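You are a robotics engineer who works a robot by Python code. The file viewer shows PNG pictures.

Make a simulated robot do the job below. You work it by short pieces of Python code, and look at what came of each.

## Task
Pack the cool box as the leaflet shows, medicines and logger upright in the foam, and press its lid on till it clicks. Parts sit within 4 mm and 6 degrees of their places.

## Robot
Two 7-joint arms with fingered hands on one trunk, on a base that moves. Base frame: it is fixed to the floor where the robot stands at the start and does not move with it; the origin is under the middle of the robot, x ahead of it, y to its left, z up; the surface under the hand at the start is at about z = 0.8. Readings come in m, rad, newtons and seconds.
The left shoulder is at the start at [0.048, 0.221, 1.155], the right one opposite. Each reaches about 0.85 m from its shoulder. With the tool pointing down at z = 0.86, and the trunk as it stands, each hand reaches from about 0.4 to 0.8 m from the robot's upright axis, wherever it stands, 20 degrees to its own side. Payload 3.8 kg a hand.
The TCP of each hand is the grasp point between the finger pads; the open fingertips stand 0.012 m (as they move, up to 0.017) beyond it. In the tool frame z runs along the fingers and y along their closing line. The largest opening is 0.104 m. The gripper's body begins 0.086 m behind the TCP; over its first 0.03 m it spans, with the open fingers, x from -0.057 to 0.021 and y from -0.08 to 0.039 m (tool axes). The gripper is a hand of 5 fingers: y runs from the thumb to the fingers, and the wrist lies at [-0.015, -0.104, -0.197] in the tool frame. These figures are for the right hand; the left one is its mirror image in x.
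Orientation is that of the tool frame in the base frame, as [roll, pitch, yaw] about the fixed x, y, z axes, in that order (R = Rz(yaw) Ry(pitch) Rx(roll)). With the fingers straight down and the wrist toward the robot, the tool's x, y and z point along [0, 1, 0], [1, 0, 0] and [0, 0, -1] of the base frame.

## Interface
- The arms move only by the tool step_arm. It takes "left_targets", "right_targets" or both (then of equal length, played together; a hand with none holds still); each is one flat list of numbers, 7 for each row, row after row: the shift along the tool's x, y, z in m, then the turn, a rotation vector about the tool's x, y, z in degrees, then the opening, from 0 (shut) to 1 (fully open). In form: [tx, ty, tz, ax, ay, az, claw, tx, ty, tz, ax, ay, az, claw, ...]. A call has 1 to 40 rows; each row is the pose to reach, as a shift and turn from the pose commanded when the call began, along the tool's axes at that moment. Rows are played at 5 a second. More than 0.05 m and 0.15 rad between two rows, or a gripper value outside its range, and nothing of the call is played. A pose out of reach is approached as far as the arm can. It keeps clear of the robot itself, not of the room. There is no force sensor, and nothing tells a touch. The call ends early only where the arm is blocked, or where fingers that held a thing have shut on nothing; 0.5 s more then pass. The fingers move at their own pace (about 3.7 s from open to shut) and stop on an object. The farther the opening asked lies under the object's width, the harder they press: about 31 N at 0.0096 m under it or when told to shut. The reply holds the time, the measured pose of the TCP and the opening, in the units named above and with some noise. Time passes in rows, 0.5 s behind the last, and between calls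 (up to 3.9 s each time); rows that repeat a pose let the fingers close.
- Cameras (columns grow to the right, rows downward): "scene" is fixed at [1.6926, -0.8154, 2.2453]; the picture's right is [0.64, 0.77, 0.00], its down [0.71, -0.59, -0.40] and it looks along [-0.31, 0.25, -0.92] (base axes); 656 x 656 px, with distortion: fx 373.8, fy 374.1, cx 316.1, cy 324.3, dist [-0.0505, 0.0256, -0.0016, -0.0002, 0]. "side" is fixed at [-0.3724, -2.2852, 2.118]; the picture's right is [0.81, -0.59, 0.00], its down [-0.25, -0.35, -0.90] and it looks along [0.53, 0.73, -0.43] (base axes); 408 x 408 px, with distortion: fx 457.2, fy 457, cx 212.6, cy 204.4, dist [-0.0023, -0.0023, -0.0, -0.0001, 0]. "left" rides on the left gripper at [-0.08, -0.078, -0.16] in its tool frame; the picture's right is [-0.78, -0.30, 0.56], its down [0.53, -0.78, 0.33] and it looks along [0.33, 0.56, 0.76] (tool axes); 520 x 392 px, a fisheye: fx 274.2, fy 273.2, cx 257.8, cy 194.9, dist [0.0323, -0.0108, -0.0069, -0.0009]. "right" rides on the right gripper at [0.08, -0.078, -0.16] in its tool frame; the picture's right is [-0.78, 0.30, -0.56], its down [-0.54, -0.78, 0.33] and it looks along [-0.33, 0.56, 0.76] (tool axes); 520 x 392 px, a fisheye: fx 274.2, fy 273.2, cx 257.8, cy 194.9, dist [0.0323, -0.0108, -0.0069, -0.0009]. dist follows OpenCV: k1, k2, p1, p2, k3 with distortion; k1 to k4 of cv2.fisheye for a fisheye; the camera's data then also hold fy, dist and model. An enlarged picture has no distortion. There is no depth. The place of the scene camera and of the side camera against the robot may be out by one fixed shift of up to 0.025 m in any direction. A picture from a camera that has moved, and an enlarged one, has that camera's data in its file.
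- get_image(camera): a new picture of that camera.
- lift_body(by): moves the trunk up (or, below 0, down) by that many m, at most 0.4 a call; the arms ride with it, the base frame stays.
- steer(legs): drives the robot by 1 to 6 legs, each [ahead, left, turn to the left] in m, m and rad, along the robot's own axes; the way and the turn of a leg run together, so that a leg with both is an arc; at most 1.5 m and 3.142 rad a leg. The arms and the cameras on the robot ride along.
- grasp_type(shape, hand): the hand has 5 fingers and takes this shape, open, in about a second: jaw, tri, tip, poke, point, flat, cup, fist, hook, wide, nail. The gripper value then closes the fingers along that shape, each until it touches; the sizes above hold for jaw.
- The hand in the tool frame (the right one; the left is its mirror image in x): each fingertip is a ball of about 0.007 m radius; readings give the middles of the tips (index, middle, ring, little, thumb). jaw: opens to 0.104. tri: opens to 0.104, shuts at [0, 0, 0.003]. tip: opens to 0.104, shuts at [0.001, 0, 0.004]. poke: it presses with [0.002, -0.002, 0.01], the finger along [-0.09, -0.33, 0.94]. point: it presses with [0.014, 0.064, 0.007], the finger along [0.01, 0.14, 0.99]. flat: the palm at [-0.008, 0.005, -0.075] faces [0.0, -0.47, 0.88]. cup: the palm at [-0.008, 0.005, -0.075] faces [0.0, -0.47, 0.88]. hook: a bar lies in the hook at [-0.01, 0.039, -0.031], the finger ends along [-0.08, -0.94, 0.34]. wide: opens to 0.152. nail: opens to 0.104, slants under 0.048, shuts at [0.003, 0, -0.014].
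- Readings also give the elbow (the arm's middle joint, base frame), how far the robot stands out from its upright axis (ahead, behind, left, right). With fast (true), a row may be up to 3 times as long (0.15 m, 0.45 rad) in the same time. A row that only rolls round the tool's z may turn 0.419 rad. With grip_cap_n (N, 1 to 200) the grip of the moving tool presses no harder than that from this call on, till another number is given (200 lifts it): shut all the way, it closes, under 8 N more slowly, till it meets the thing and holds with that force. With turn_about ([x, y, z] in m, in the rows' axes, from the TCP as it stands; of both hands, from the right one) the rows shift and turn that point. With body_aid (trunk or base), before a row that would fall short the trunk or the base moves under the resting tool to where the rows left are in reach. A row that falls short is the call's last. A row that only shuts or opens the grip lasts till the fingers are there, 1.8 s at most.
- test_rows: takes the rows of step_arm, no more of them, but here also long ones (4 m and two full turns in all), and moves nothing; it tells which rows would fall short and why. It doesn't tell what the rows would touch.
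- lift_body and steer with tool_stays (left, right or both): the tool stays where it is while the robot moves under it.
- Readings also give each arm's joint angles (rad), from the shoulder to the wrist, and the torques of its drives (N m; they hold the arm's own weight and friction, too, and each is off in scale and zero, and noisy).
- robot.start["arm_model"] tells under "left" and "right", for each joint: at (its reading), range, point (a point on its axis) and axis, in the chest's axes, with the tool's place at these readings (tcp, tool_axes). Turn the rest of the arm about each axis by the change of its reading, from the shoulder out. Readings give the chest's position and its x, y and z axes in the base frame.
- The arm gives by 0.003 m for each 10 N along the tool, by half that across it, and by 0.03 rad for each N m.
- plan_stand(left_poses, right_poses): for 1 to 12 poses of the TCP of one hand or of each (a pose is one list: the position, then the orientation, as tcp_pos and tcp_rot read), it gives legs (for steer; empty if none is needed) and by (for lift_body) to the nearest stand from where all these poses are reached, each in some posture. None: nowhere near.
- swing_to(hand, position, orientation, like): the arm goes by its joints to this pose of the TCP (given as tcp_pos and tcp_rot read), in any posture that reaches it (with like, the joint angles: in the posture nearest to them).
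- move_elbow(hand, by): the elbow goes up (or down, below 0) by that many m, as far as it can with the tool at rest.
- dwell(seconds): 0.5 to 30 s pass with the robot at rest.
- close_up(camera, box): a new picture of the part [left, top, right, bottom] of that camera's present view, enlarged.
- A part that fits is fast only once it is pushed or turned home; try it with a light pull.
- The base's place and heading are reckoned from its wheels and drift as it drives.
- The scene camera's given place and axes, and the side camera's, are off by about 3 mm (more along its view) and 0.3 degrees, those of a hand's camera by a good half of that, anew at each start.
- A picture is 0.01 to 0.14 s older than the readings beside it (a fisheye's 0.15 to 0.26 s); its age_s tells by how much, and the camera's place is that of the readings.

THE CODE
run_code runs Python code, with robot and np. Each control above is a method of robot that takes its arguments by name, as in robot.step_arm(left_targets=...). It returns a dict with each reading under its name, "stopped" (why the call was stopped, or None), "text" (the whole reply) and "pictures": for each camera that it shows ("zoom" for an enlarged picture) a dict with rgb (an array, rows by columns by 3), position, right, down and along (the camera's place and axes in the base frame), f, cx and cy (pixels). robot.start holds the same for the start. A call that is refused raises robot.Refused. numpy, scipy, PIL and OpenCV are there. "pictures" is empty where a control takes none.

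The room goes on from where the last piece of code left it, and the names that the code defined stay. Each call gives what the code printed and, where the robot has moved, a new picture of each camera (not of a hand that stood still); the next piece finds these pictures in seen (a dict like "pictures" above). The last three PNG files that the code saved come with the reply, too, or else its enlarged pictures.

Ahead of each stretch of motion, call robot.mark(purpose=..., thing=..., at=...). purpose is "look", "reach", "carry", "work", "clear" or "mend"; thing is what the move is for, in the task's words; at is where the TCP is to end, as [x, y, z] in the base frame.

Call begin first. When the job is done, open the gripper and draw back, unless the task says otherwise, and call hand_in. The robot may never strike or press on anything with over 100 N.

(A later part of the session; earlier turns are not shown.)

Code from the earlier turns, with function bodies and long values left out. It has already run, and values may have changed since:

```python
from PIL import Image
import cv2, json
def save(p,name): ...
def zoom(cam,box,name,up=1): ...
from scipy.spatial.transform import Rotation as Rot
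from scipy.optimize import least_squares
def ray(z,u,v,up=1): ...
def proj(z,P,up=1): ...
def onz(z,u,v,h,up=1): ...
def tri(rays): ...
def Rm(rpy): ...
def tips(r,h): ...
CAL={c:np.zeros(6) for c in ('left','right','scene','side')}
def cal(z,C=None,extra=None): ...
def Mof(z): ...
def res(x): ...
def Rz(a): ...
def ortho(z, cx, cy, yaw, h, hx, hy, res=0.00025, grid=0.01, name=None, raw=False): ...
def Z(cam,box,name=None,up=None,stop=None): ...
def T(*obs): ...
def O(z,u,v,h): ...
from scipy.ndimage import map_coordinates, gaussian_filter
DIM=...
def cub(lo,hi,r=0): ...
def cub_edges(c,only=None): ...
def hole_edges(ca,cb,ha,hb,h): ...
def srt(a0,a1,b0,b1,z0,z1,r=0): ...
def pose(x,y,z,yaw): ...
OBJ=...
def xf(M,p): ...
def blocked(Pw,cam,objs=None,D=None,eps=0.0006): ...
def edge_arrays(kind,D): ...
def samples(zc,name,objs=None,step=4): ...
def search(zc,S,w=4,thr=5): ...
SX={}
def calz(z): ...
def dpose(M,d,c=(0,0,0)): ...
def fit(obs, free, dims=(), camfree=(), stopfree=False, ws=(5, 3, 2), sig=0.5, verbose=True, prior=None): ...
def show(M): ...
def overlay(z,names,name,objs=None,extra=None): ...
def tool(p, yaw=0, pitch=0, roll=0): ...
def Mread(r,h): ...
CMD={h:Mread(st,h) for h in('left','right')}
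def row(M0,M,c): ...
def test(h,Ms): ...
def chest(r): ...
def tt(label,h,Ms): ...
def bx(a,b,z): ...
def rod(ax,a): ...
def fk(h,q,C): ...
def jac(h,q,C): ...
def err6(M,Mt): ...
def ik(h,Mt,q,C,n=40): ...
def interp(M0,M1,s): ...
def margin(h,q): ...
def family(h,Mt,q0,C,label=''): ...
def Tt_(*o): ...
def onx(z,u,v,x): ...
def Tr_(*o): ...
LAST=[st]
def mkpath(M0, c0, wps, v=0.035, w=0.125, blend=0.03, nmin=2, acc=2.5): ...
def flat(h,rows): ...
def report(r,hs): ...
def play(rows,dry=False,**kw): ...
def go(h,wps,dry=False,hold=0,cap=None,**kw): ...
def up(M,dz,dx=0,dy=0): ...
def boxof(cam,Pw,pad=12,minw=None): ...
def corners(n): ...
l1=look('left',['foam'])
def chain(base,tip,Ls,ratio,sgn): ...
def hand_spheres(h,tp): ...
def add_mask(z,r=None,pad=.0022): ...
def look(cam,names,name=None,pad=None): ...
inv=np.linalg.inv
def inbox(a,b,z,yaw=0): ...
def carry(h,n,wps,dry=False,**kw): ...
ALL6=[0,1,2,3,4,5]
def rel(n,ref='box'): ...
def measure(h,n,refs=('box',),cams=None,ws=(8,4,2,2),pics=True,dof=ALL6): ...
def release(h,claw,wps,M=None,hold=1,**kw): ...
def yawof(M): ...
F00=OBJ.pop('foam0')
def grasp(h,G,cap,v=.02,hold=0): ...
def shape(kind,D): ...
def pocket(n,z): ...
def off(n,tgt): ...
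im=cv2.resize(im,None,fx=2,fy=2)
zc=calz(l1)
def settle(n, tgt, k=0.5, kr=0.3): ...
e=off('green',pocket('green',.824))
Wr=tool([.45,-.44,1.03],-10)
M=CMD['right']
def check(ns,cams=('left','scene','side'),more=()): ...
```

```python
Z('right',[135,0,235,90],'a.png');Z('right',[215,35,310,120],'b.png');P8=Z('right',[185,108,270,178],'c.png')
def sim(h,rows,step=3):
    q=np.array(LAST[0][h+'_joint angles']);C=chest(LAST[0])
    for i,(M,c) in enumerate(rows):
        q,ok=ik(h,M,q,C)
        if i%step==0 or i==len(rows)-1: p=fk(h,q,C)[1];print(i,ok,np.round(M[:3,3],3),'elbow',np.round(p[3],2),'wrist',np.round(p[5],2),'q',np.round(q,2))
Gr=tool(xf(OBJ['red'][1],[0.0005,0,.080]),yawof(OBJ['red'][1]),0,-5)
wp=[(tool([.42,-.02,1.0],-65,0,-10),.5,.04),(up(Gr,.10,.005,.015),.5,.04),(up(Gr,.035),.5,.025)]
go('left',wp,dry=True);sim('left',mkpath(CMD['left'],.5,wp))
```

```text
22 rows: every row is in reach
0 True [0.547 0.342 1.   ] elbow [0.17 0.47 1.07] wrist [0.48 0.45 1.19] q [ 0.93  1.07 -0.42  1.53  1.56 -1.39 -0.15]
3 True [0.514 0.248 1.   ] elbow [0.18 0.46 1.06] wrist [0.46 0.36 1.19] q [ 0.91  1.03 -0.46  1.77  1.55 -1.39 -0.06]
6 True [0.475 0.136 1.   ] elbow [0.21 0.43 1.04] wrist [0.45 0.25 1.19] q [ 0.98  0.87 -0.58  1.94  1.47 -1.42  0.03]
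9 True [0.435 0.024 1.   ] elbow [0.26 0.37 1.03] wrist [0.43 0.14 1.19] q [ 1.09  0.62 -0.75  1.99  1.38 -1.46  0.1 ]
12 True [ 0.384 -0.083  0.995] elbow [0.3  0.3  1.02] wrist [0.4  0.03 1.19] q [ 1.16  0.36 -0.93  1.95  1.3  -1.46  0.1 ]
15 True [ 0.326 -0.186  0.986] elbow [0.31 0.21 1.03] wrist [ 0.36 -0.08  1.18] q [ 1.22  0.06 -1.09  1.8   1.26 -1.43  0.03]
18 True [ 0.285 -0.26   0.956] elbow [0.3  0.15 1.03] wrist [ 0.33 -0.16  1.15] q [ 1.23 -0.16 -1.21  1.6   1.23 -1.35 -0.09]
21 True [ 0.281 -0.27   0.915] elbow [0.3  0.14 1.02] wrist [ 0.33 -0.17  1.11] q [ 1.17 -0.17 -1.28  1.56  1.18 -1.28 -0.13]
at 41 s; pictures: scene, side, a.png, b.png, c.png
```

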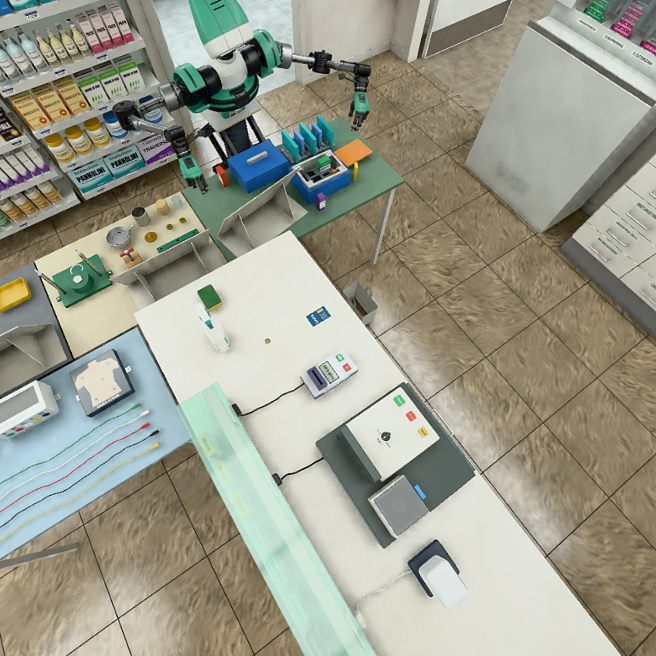

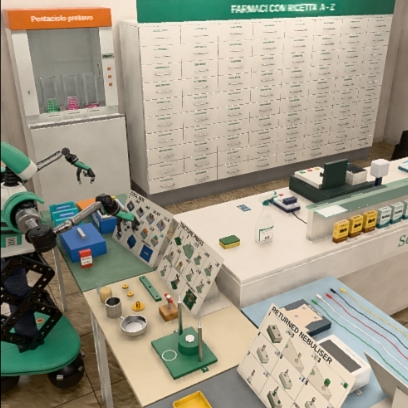

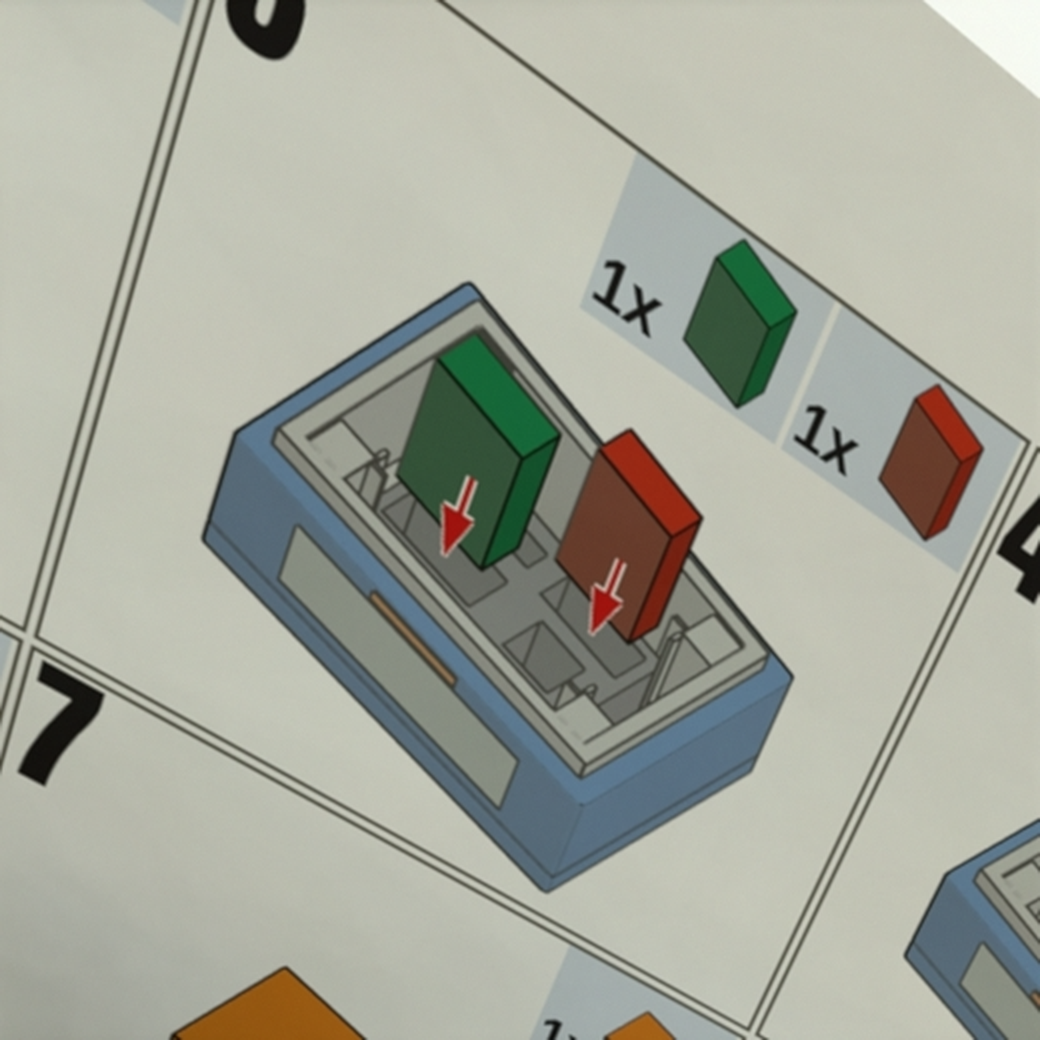

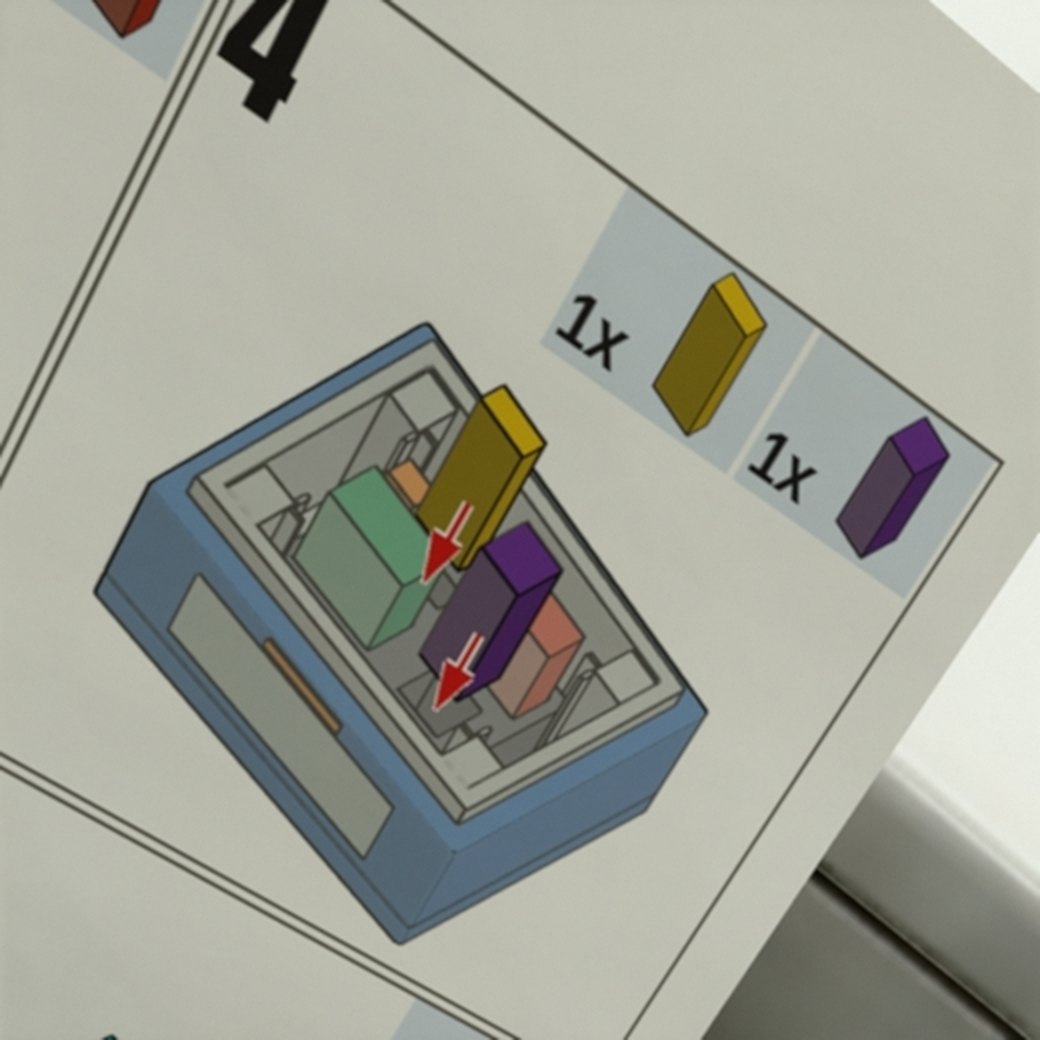

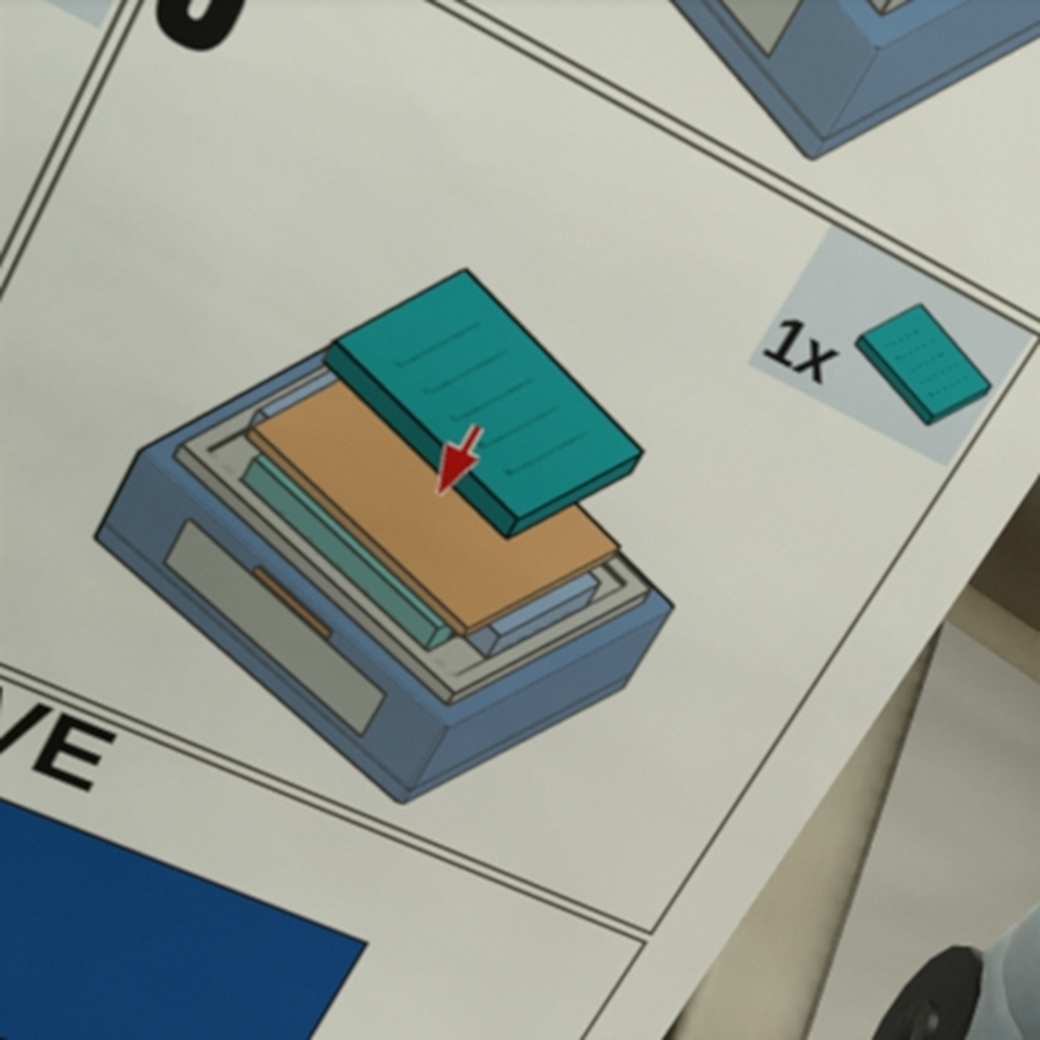

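```python
robot.mark(purpose='reach',thing='red medicine carton (vaccine)',at=Gr[:3,3].tolist())
wp=[(tool([.42,-.02,1.01],-65,0,-10),.5,.04),(up(Gr,.11,.005,.015),.5,.04),(up(Gr,.045),.5,.025)]
r=go('left',wp)
def precheck(h,n,pad=25):
    z=look(h,[n],pad=pad);G0=OBJ[n][1].copy()
    fit([(z,[n])],{n:[0,1,2,5]},ws=(10,5,2));overlay(z,[n],'a.png',extra=tips(LAST[0],h))
    Gv=OBJ[n][1].copy();OBJ[n][1]=G0
    d=Gv[:3,3]-G0[:3,3]-(z['position']-xf(CMD[h],[-.08 if h=='left' else .08,-.0777,-.16]))
    print('seen minus model, in commanded frame, mm',np.round(d*1000,1));return d
d=precheck('left','red')
Z('side',[0,150,130,280],'b.png');
```

```text
left tcp [0.2814, -0.2711, 0.9235] err mm [ 0.2 -0.6 -1.5] deg [ 0.14 -0.04  0.05] w 0.0516 elbow [0.3292, 0.1577, 1.099]
  q [1.484, -0.122, -1.497, 1.555, 1.468, -1.028, -0.049] tau [12.48, -2.27, 7.85, 2.23, 0.01, 0.75, 0.04]
  tips [[-0.009, 0.0327, 0.0035], [0.0085, 0.0326, 0.0046], [0.0247, -0.0065, -0.055], [0.036, -0.0091, -0.0623], [0.0001, -0.0347, 0.0032]]
  chest [0.0084, -0.0013, 1.1598] stopped None t 46.3
left16 red: 258 0.29
red [ 0.2824 -0.2702  0.7981] rpy [  0.    0.  -98.1] sd [0.08 0.12 0.27 0.21]
seen minus model, in commanded frame, mm [-0.3  0.1 -1.4]
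at 46 s; pictures: scene, left, side, a.png, b.png
```

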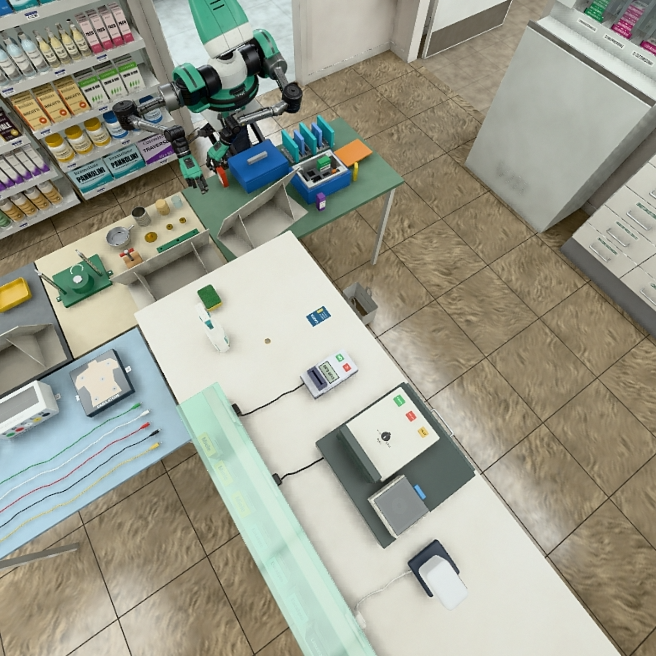

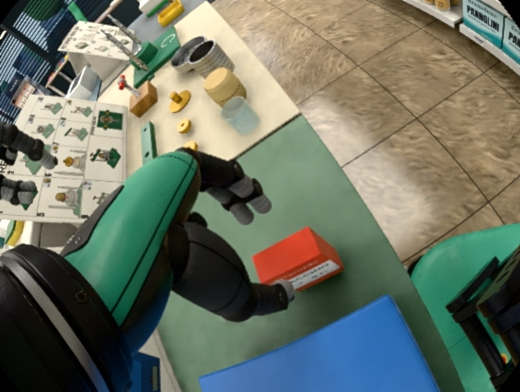

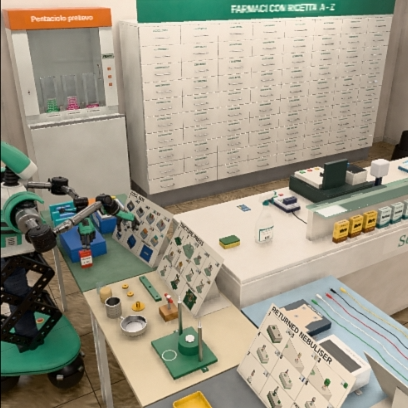

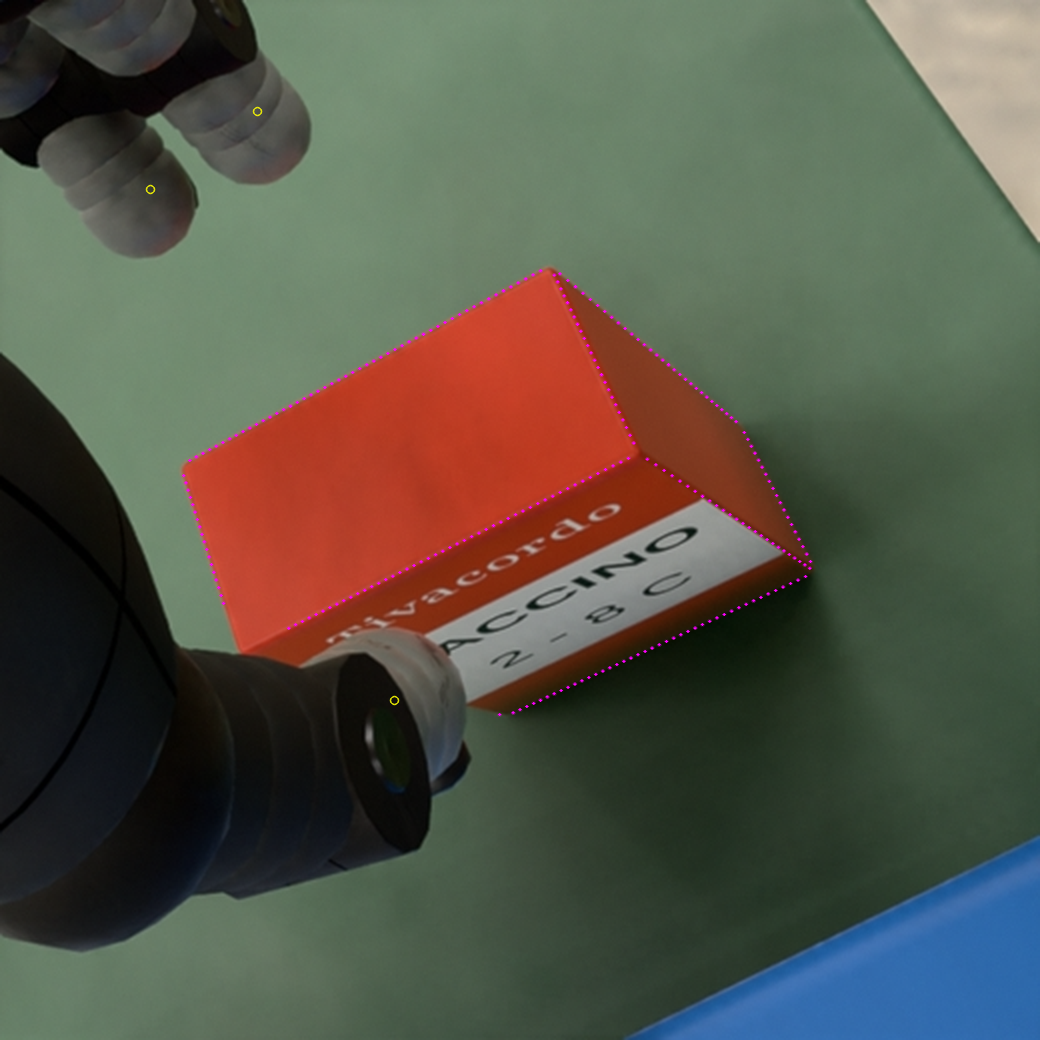

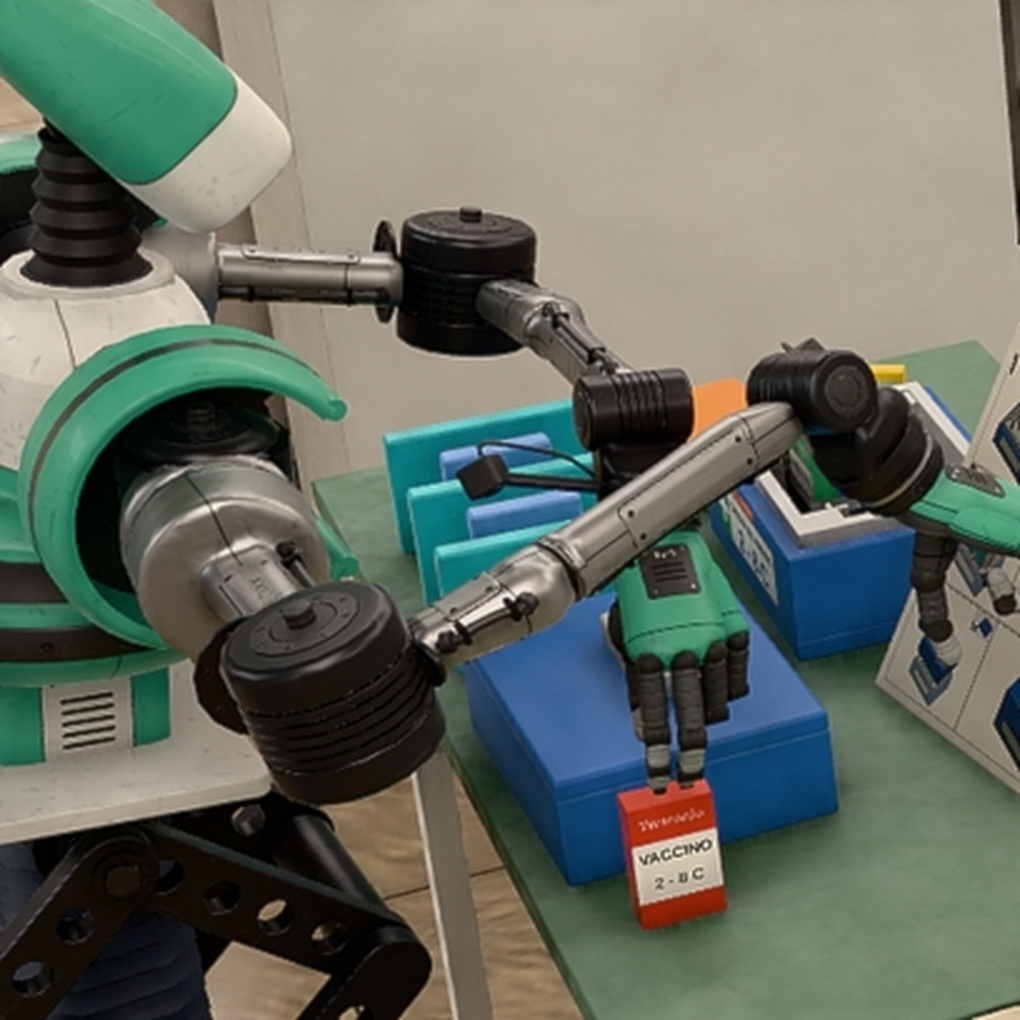

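```python
Gr=tool(xf(OBJ['red'][1],[0.001,0,.0815]),yawof(OBJ['red'][1]),0,-5)
r=grasp('left',Gr,12)
o=measure('left','red',refs=(),pics=False)
print(xf(inv(OBJ['red'][1]),tips(r,'left')))
assert .018<r['left_grip_width']<.028
Gh=OBJ['red'][1].copy()
robot.mark(purpose='carry',thing='red medicine carton (vaccine)',at=pocket('red',.905)[:3,3].tolist())
tgt=pocket('red',.885)
a=up(Gh,.135,.005,.01);b=up(tgt,.05);mid=interp(a,b,.55);mid[0,3]-=.02
r=carry('left','red',[(up(Gh,.03),.02),(a,),(mid,),(b,),(tgt,.018)],hold=1)
o=measure('left','red',refs=('foam','box','green'));e=off('red',tgt)
```

```text
left tcp [0.2815, -0.2717, 0.8811] err mm [ 0.3 -0.7 -0.4] deg [ 0.14 -0.04  0.05] w 0.0183 elbow [0.3227, 0.157, 1.0748]
  q [1.412, -0.12, -1.555, 1.527, 1.415, -0.972, -0.08] tau [12.57, -3.25, 7.67, 2.09, 0.09, 0.67, 0.02]
  tips [[-0.0085, 0.013, 0.0049], [0.0082, 0.0146, 0.0037], [0.0246, -0.0079, -0.0613], [0.0355, -0.0072, -0.0669], [0.0002, -0.0208, 0.0033]]
  chest [0.0084, -0.0013, 1.1597] stopped None t 49.4
left17 red: 216 0.29 | scene17 red: 88 0.21 | side17 red: 95 0.17
red [ 0.2824 -0.268   0.8005] rpy [   0.53    0.06 -102.25] sd [0.14 0.12 0.14 0.1  0.09 0.13]
stop corr [ 0.0006 -0.0006 -0.0001  0.0009  0.0008  0.0001]
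[[ 0.0173 -0.0073  0.0765]
 [ 0.0177  0.0095  0.0761]
 [-0.0063  0.0304  0.1392]
 [-0.0065  0.0418  0.1437]
 [-0.017  -0.001   0.0773]]
left tcp [0.6136, 0.0675, 0.9651] err mm [ 0.4 -1.4 -0.9] deg [-0.25  0.13  0.03] w 0.0162 elbow [0.3057, 0.3659, 1.1592]
  q [1.719, 0.611, -1.573, 1.59, 1.093, -1.138, 1.063] tau [17.25, -0.85, 8.0, 0.5, -0.68, 0.48, 0.08]
  tips [[-0.0079, 0.0142, 0.0045], [0.009, 0.0148, 0.0048], [0.0254, -0.0042, -0.0659], [0.0367, -0.0052, -0.07], [0.0002, -0.0208, 0.0033]]
  chest [0.0087, -0.0012, 1.1594] stopped None t 54.6
left18 red: 219 0.13 | left18 foam: 205 0.38 | left18 box: 137 0.20 | left18 green: 14 0.95 | left18 foam: 357 0.27 | left18 box: 314 0.39 | left18 green: 71 0.53 | scene18 red: 115 0.25 | scene18 foam: 158 0.31 | scene18 box: 951 0.36 | scene18 green: 37 0.48 | side18 red: 1 0.67 | side18 foam: 28 0.09 | side18 box: 215 0.33 | side18 green: 6 0.10
red [0.6084 0.069  0.8844] rpy [ 0.17  1.15 -5.47] sd [0.06 0.06 0.11 0.08 0.07 0.12]
stop corr [-0.0004  0.0011 -0.0002 -0.0005 -0.0005  0.0006]
red in foam: mm [ 20.12 -37.36  64.43] rpy [0.17 1.15 2.05]
red in box: mm [ 19.34 -37.04  84.43] rpy [0.17 1.15 2.16]
red in green: mm [ 40.81 -74.26  59.93] rpy [0.32 1.35 1.54]
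OFF red [-1.73 -0.42 -0.57  0.17  1.15  2.05]
at 55 s; pictures: scene, left, side, a.png, b.png, c.png
```

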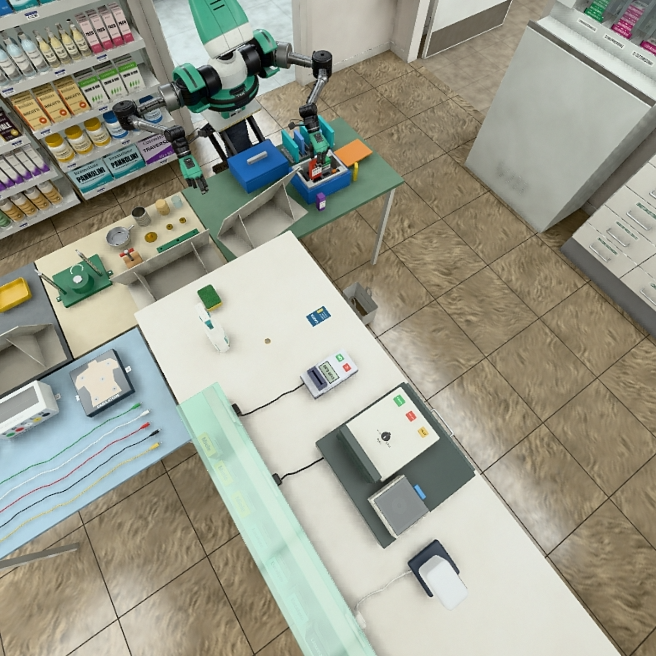

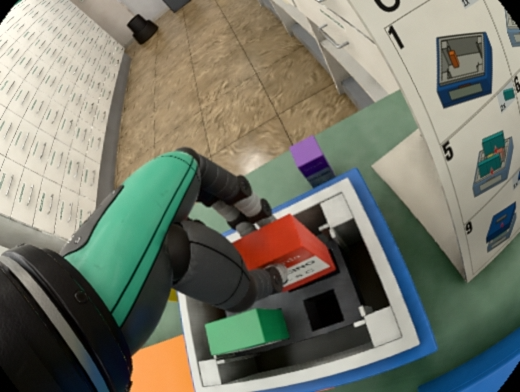

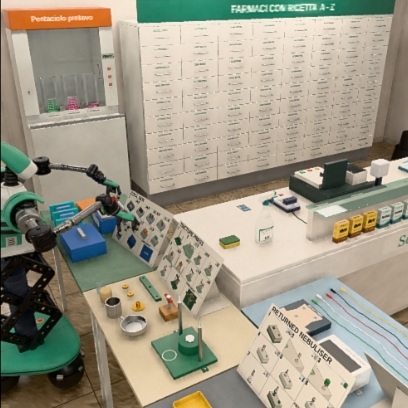

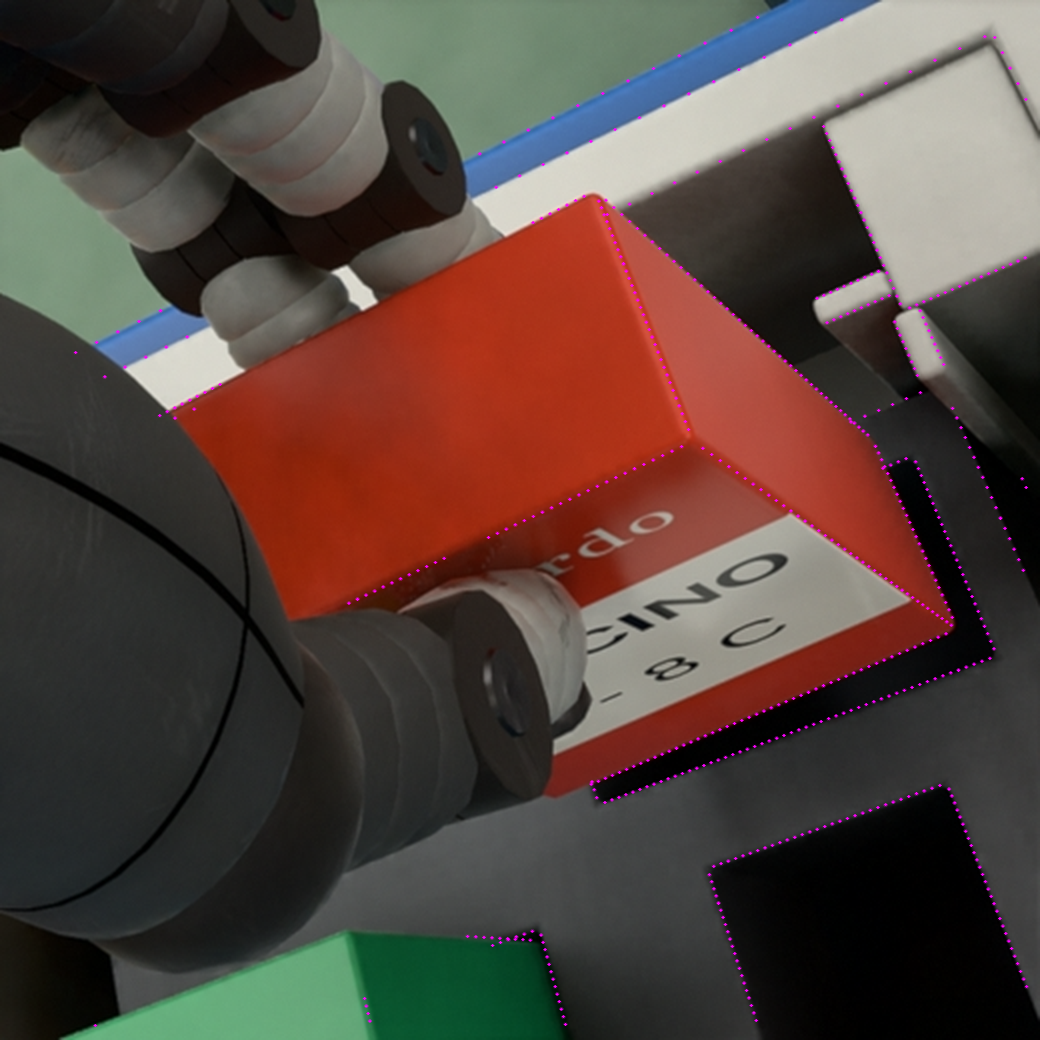

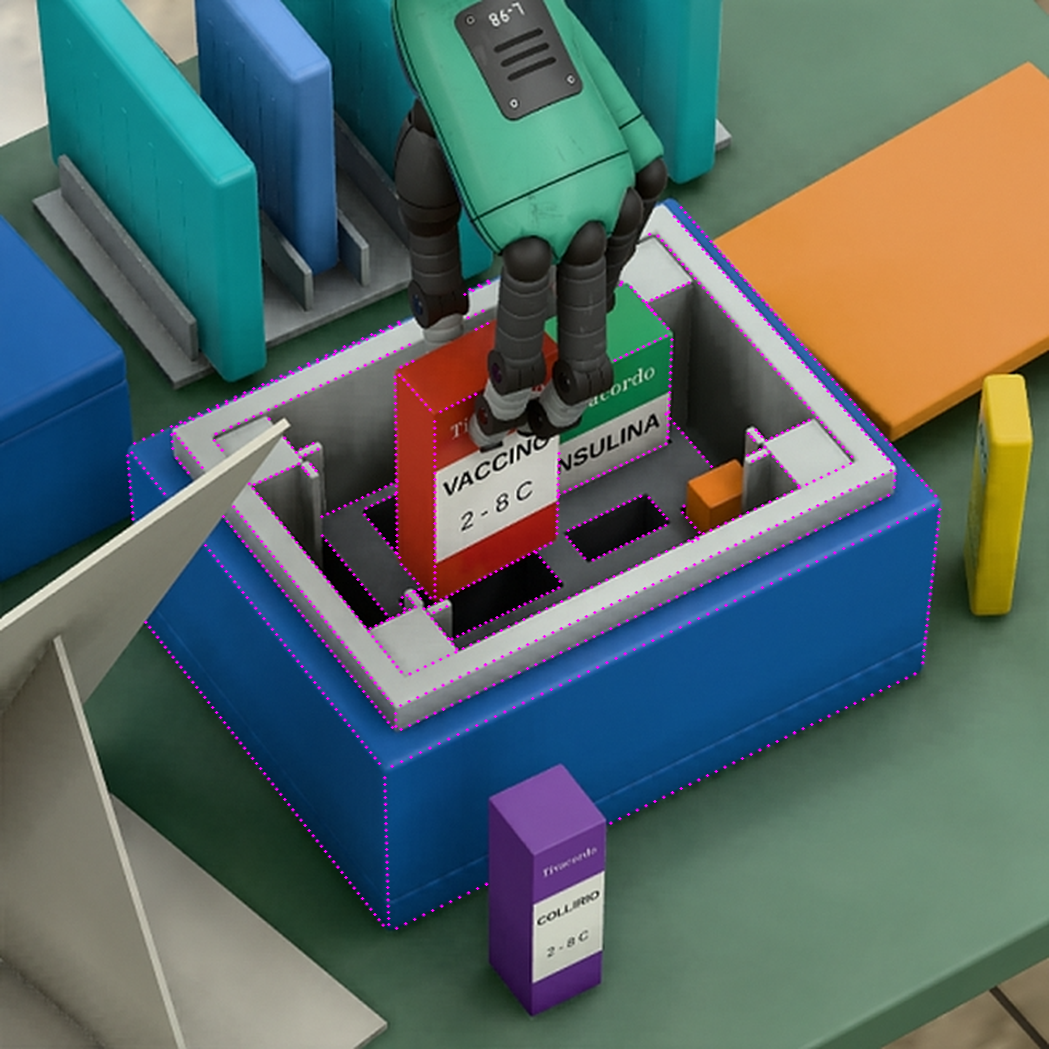

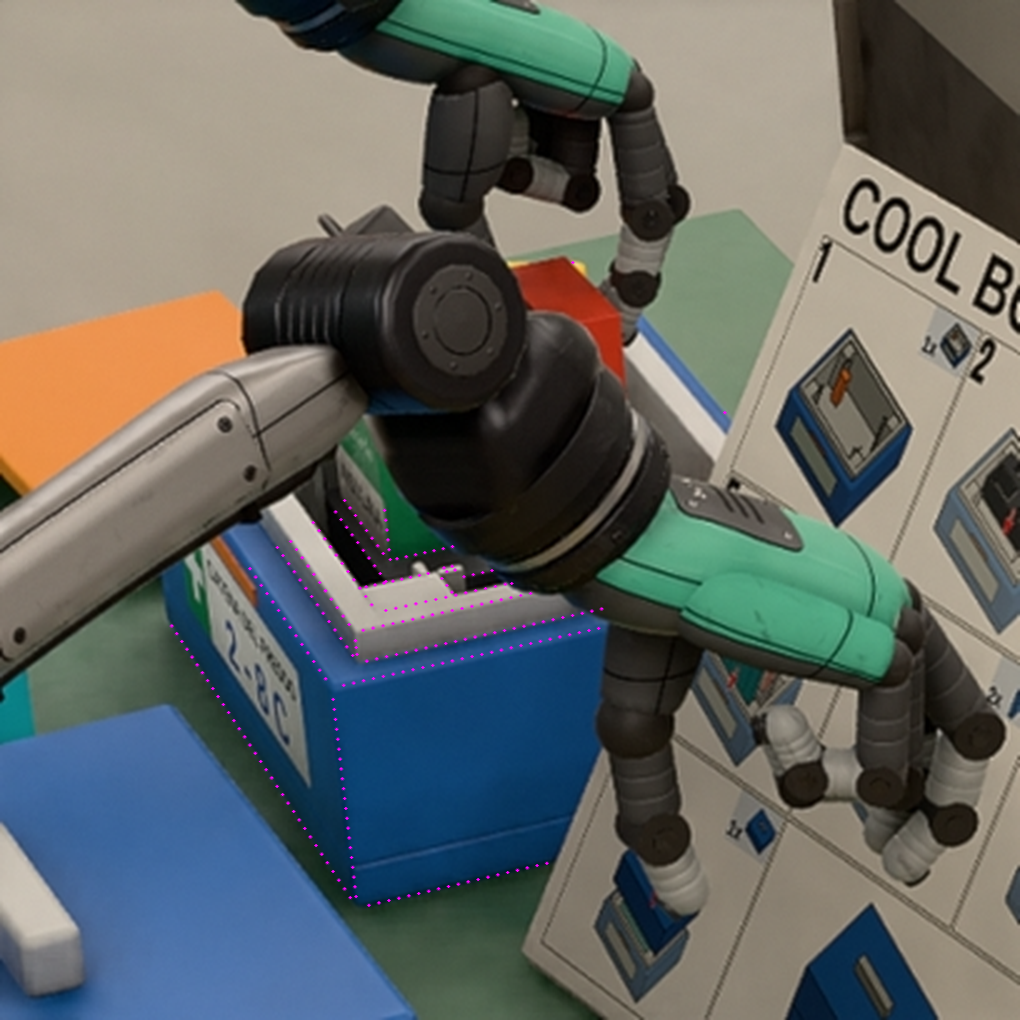

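```python
SPRI={'left':np.array([.0007]*3+[.0018]*3),'scene':np.array([.0001]*3+[.0002]*3)};SPRI['right']=SPRI['left'];SPRI['side']=SPRI['scene']
def fit(obs,free,dims=(),camfree=(),stopfree=False,ws=(5,3,2),sig=0.5,verbose=True,prior=None):
    for w in ws:
        M=[]
        for z,ns in obs:
            zc=calz(z); objs=z.get('objs') or OBJ
            objs={**objs,**{n:OBJ[n] for n in ns}}
            for n in ns:
                S=samples(zc,n,objs)
                if S is None: continue
                S=search(zc,S,w); z['blur']=zc['blur']
                if len(S['i']): 
                    cnt=np.bincount(S['i'])[S['i']]; S['w']=S['w']/np.sqrt(np.maximum(cnt/4,1)); M.append((z,n,S))
        keys=[('o',n,i) for n,f in free.items() for i in f]+[('d',d,0) for d in dims]
        stops=sorted({(z['cam'],z['stop']) for z,_ in obs}) if stopfree else []
        keys+=[('s',s,i) for s in stops for i in range(6)]
        def unpack(x):
            d={n:np.zeros(6) for n in free};D=dict(DIM);Sx={s:SX.get(s,np.zeros(6)).copy() for s in set(stops)|set(SX)}
            for (t,n,i),v in zip(keys,x):
                if t=='o': d[n][i]=v
                elif t=='d': D[n]+=v
                else: Sx[n][i]+=v
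            return d,D,Sx
        kinds={OBJ[n][0] for _,n,_ in M}; cache={}; sg=max(sig,w/5)
        def res(x):
            d,D,Sx=unpack(x);r=[];zz={};key=tuple(D.values())
            if key not in cache: cache[key]={k:edge_arrays(k,D) for k in kinds}
            EA=cache[key];PM={n:dpose(OBJ[n][1],d[n]) for n in d}
            for z,n,S in M:
                if id(z) not in zz: zz[id(z)]=cal(z,CAL,Sx.get((z['cam'],z['stop'])))
                A,B,_,_,Rr=EA[OBJ[n][0]];i=S['i']
                p=A[i]+S['t'][:,None]*(B[i]-A[i])+Rr[i][:,None]*S['m']
                q=proj(zz[id(z)],xf(PM.get(n,OBJ[n][1]),p))
                e=((q-S['hit'])*S['nr']).sum(1)/sg; S['e']=e*sg
                r.append(S['w']*np.sign(e)*np.sqrt(np.log1p(e*e)))
            for s in stops: r.append(Sx[s]/SPRI[s[0]])
            for n in dims: r.append([(D[n]-DIM[n])/0.003])
            for n in d: r.append(d[n]/(prior if prior is not None else np.array([.01,.01,.01,.1,.1,.1])))
            return np.concatenate(r)
        s=least_squares(res,np.zeros(len(keys)),x_scale=0.001,max_nfev=20)
        res(s.x);d,D,Sx=unpack(s.x)
        for n in d: OBJ[n][1]=dpose(OBJ[n][1],d[n])
        DIM.update(D);SX.update(Sx)
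    sd=np.sqrt(np.diag(np.linalg.inv(s.jac.T@s.jac)))
    if verbose:
        print(' | '.join(f"{z['cam']} {n}: {len(S['e'])} {np.median(np.abs(S['e'])):.2f}" for z,n,S in M))
        for n in free: print(n,show(OBJ[n][1]),'sd',np.round([v*(1000 if k[2]<3 else 57.3) for k,v in zip(keys,sd) if k[:2]==('o',n)],2))
        if dims: print({n:round(DIM[n]*1000,2) for n in dims})
def measure(h,n,refs=('box',),cams=None,ws=(10,5,3,2),pics=True,dof=ALL6):
    obs=[]
    for c in cams or (h,'scene'):
        z=look(c,[n]+(list(refs[:1]) if c!=h else []),pad=22 if c==h else None);obs.append((z,[n]+list(refs)))
        if c==h and refs: obs.append((look(c,[n]+list(refs[:2])),list(refs)))
    fit(obs,{n:dof},stopfree=True,ws=ws)
    if pics:
        for (z,ns),f in zip([o for o in obs if n in o[1]],'abc'): overlay(z,ns,f+'.png')
    return obs
RF=('foam','box','green')
r=carry('left','red',[(pocket('red',.868),.01)],acc=1.5)
o=measure('left','red',refs=RF);e=off('red',pocket('red',.868))
if np.abs(e[:2]).max()<1.0 and abs(e[5])<1:
    settle('red',pocket('red',.868),.7,.5)
    r=carry('left','red',[(pocket('red',.866),.004),(pocket('red',.856),.007)],acc=1.2)
    o=measure('left','red',refs=RF);e=off('red',pocket('red',.856))
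```

```text
left tcp [0.6132, 0.0674, 0.9491] err mm [-0.1 -2.  -0.5] deg [-0.02  0.23  0.17] w 0.0167 elbow [0.2999, 0.3676, 1.1485]
  q [1.686, 0.628, -1.583, 1.607, 1.052, -1.084, 1.054] tau [16.88, -0.59, 7.99, 0.45, -0.69, 0.48, 0.05]
  tips [[-0.0091, 0.0125, 0.0054], [0.0093, 0.0148, 0.0039], [0.0254, -0.0042, -0.0659], [0.0367, -0.0052, -0.07], [0.0008, -0.0202, 0.0028]]
  chest [0.0086, -0.0012, 1.1594] stopped None t 55.6
left red: 155 0.29 | left foam: 265 0.25 | left box: 166 0.31 | left green: 53 0.79 | left foam: 167 0.19 | left box: 628 0.28 | left green: 71 0.19 | scene red: 96 0.66 | scene foam: 154 0.20 | scene box: 928 0.17 | scene green: 35 0.28
red [0.6106 0.07   0.8689] rpy [ 0.15  0.42 -9.7 ] sd [0.09 0.09 0.17 0.12 0.11 0.25]
OFF red [ 0.33  0.92  0.86  0.15  0.42 -2.18]
at 56 s; pictures: scene, left, side, a.png, b.png
```

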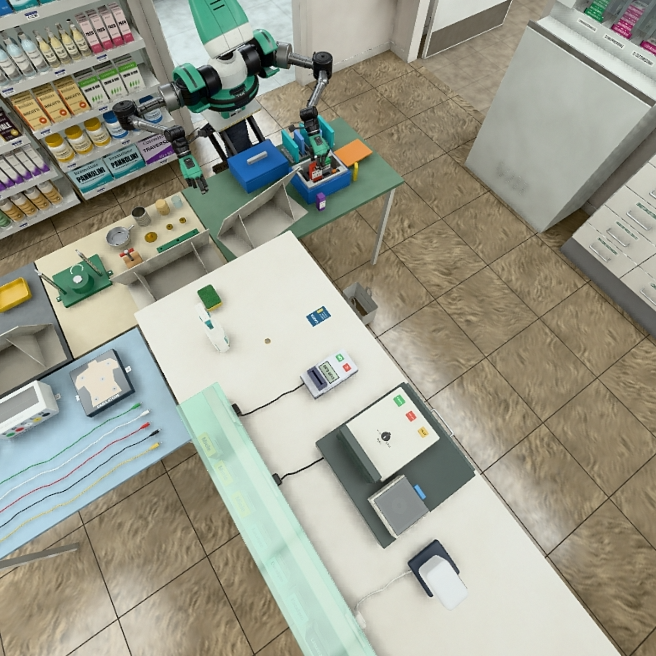

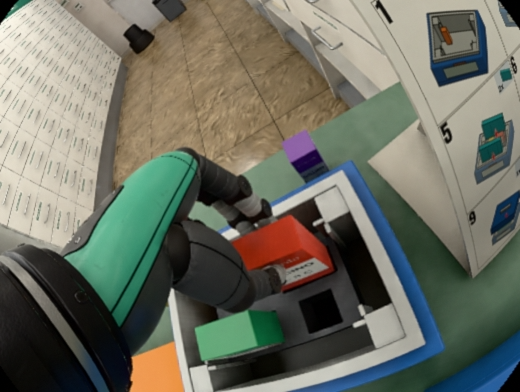

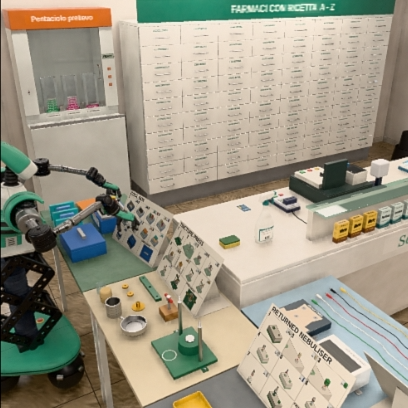

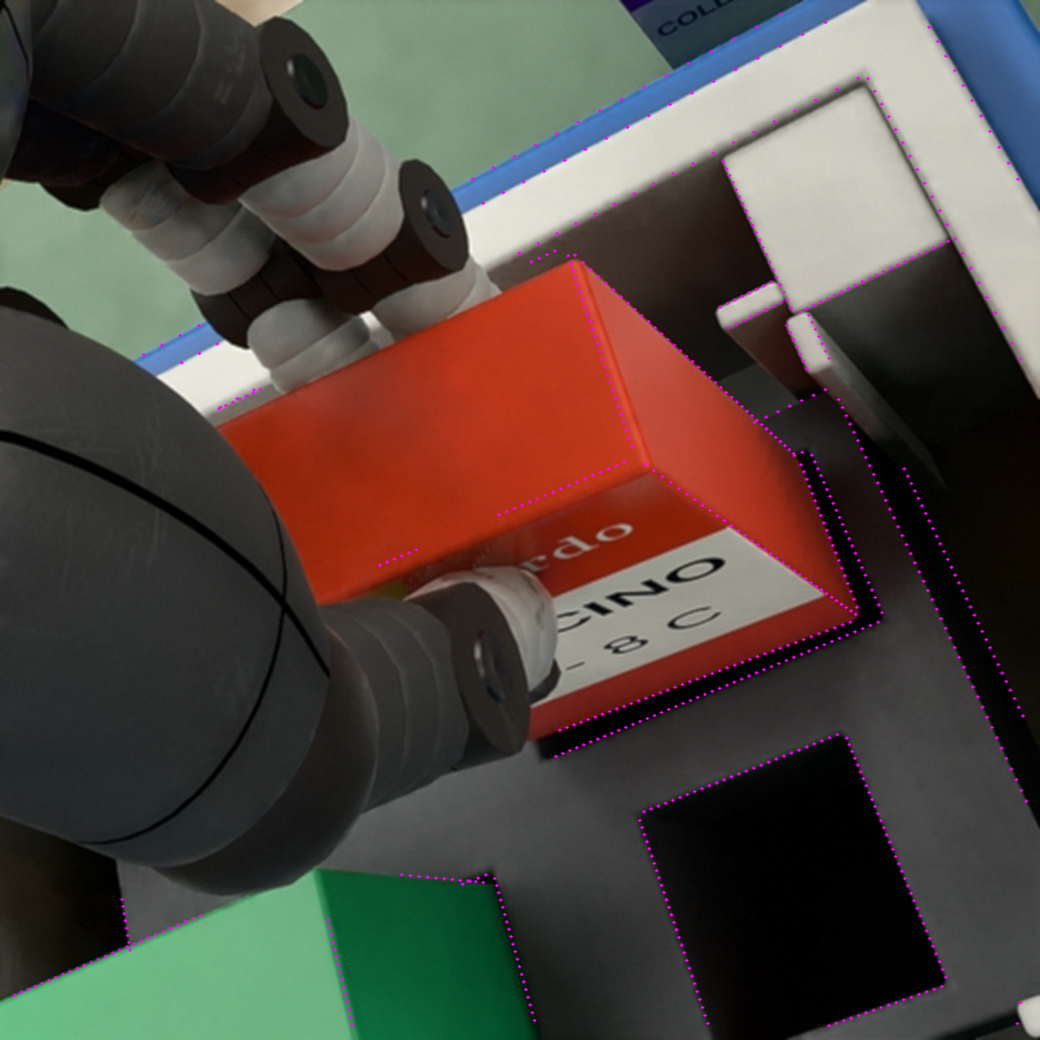

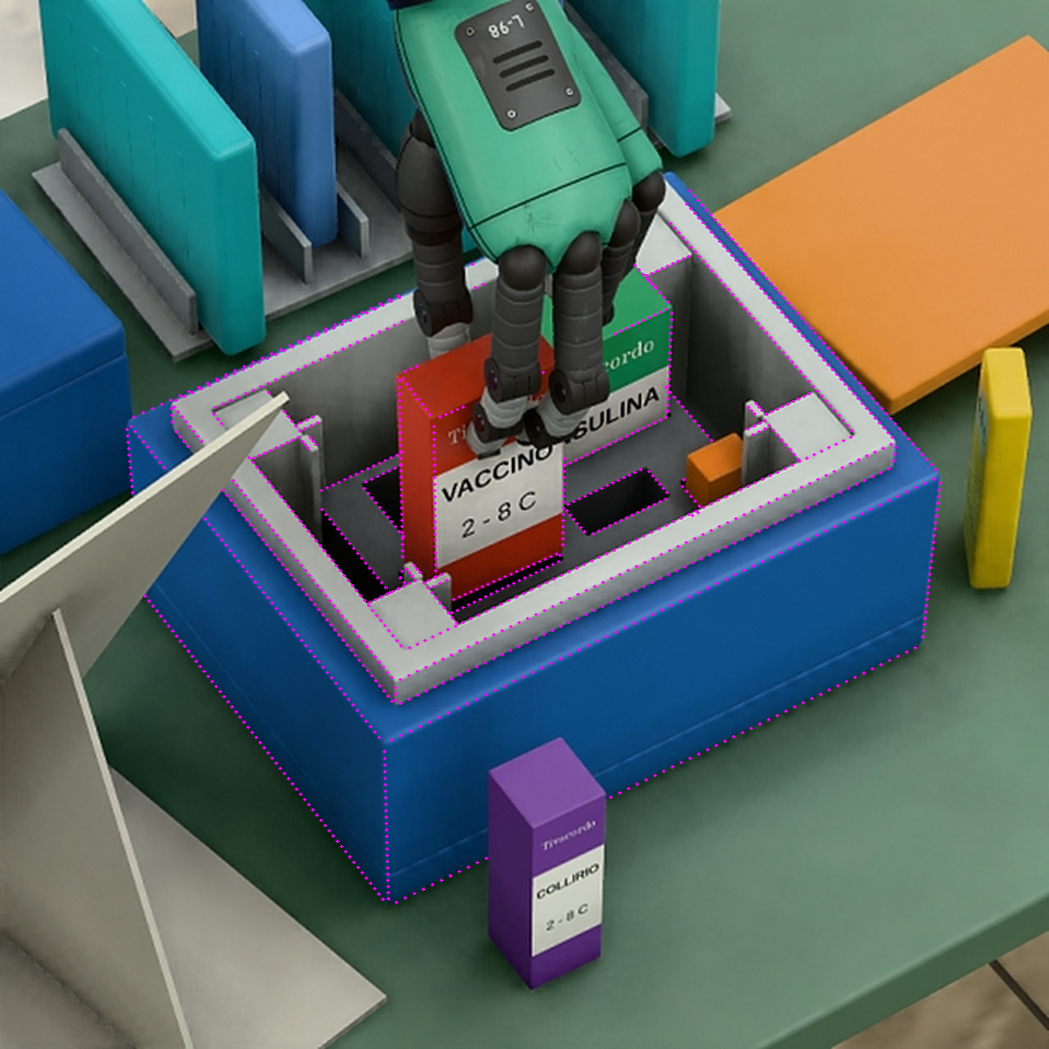

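```python
fit(o,{'red':ALL6},stopfree=True,ws=(9,9,6,4,3,2));e=off('red',pocket('red',.868))
overlay(o[0][0],o[0][1],'a.png');overlay(o[2][0],o[2][1],'b.png')
```

```text
left red: 156 0.29 | left foam: 265 0.25 | left box: 166 0.31 | left green: 53 0.79 | left foam: 167 0.19 | left box: 628 0.28 | left green: 71 0.19 | scene red: 96 0.66 | scene foam: 154 0.20 | scene box: 928 0.17 | scene green: 35 0.28
red [0.6106 0.07   0.8689] rpy [ 0.15  0.42 -9.7 ] sd [0.09 0.09 0.17 0.12 0.11 0.25]
OFF red [ 0.33  0.92  0.86  0.15  0.42 -2.18]
at 56 s; pictures: a.png, b.png
```

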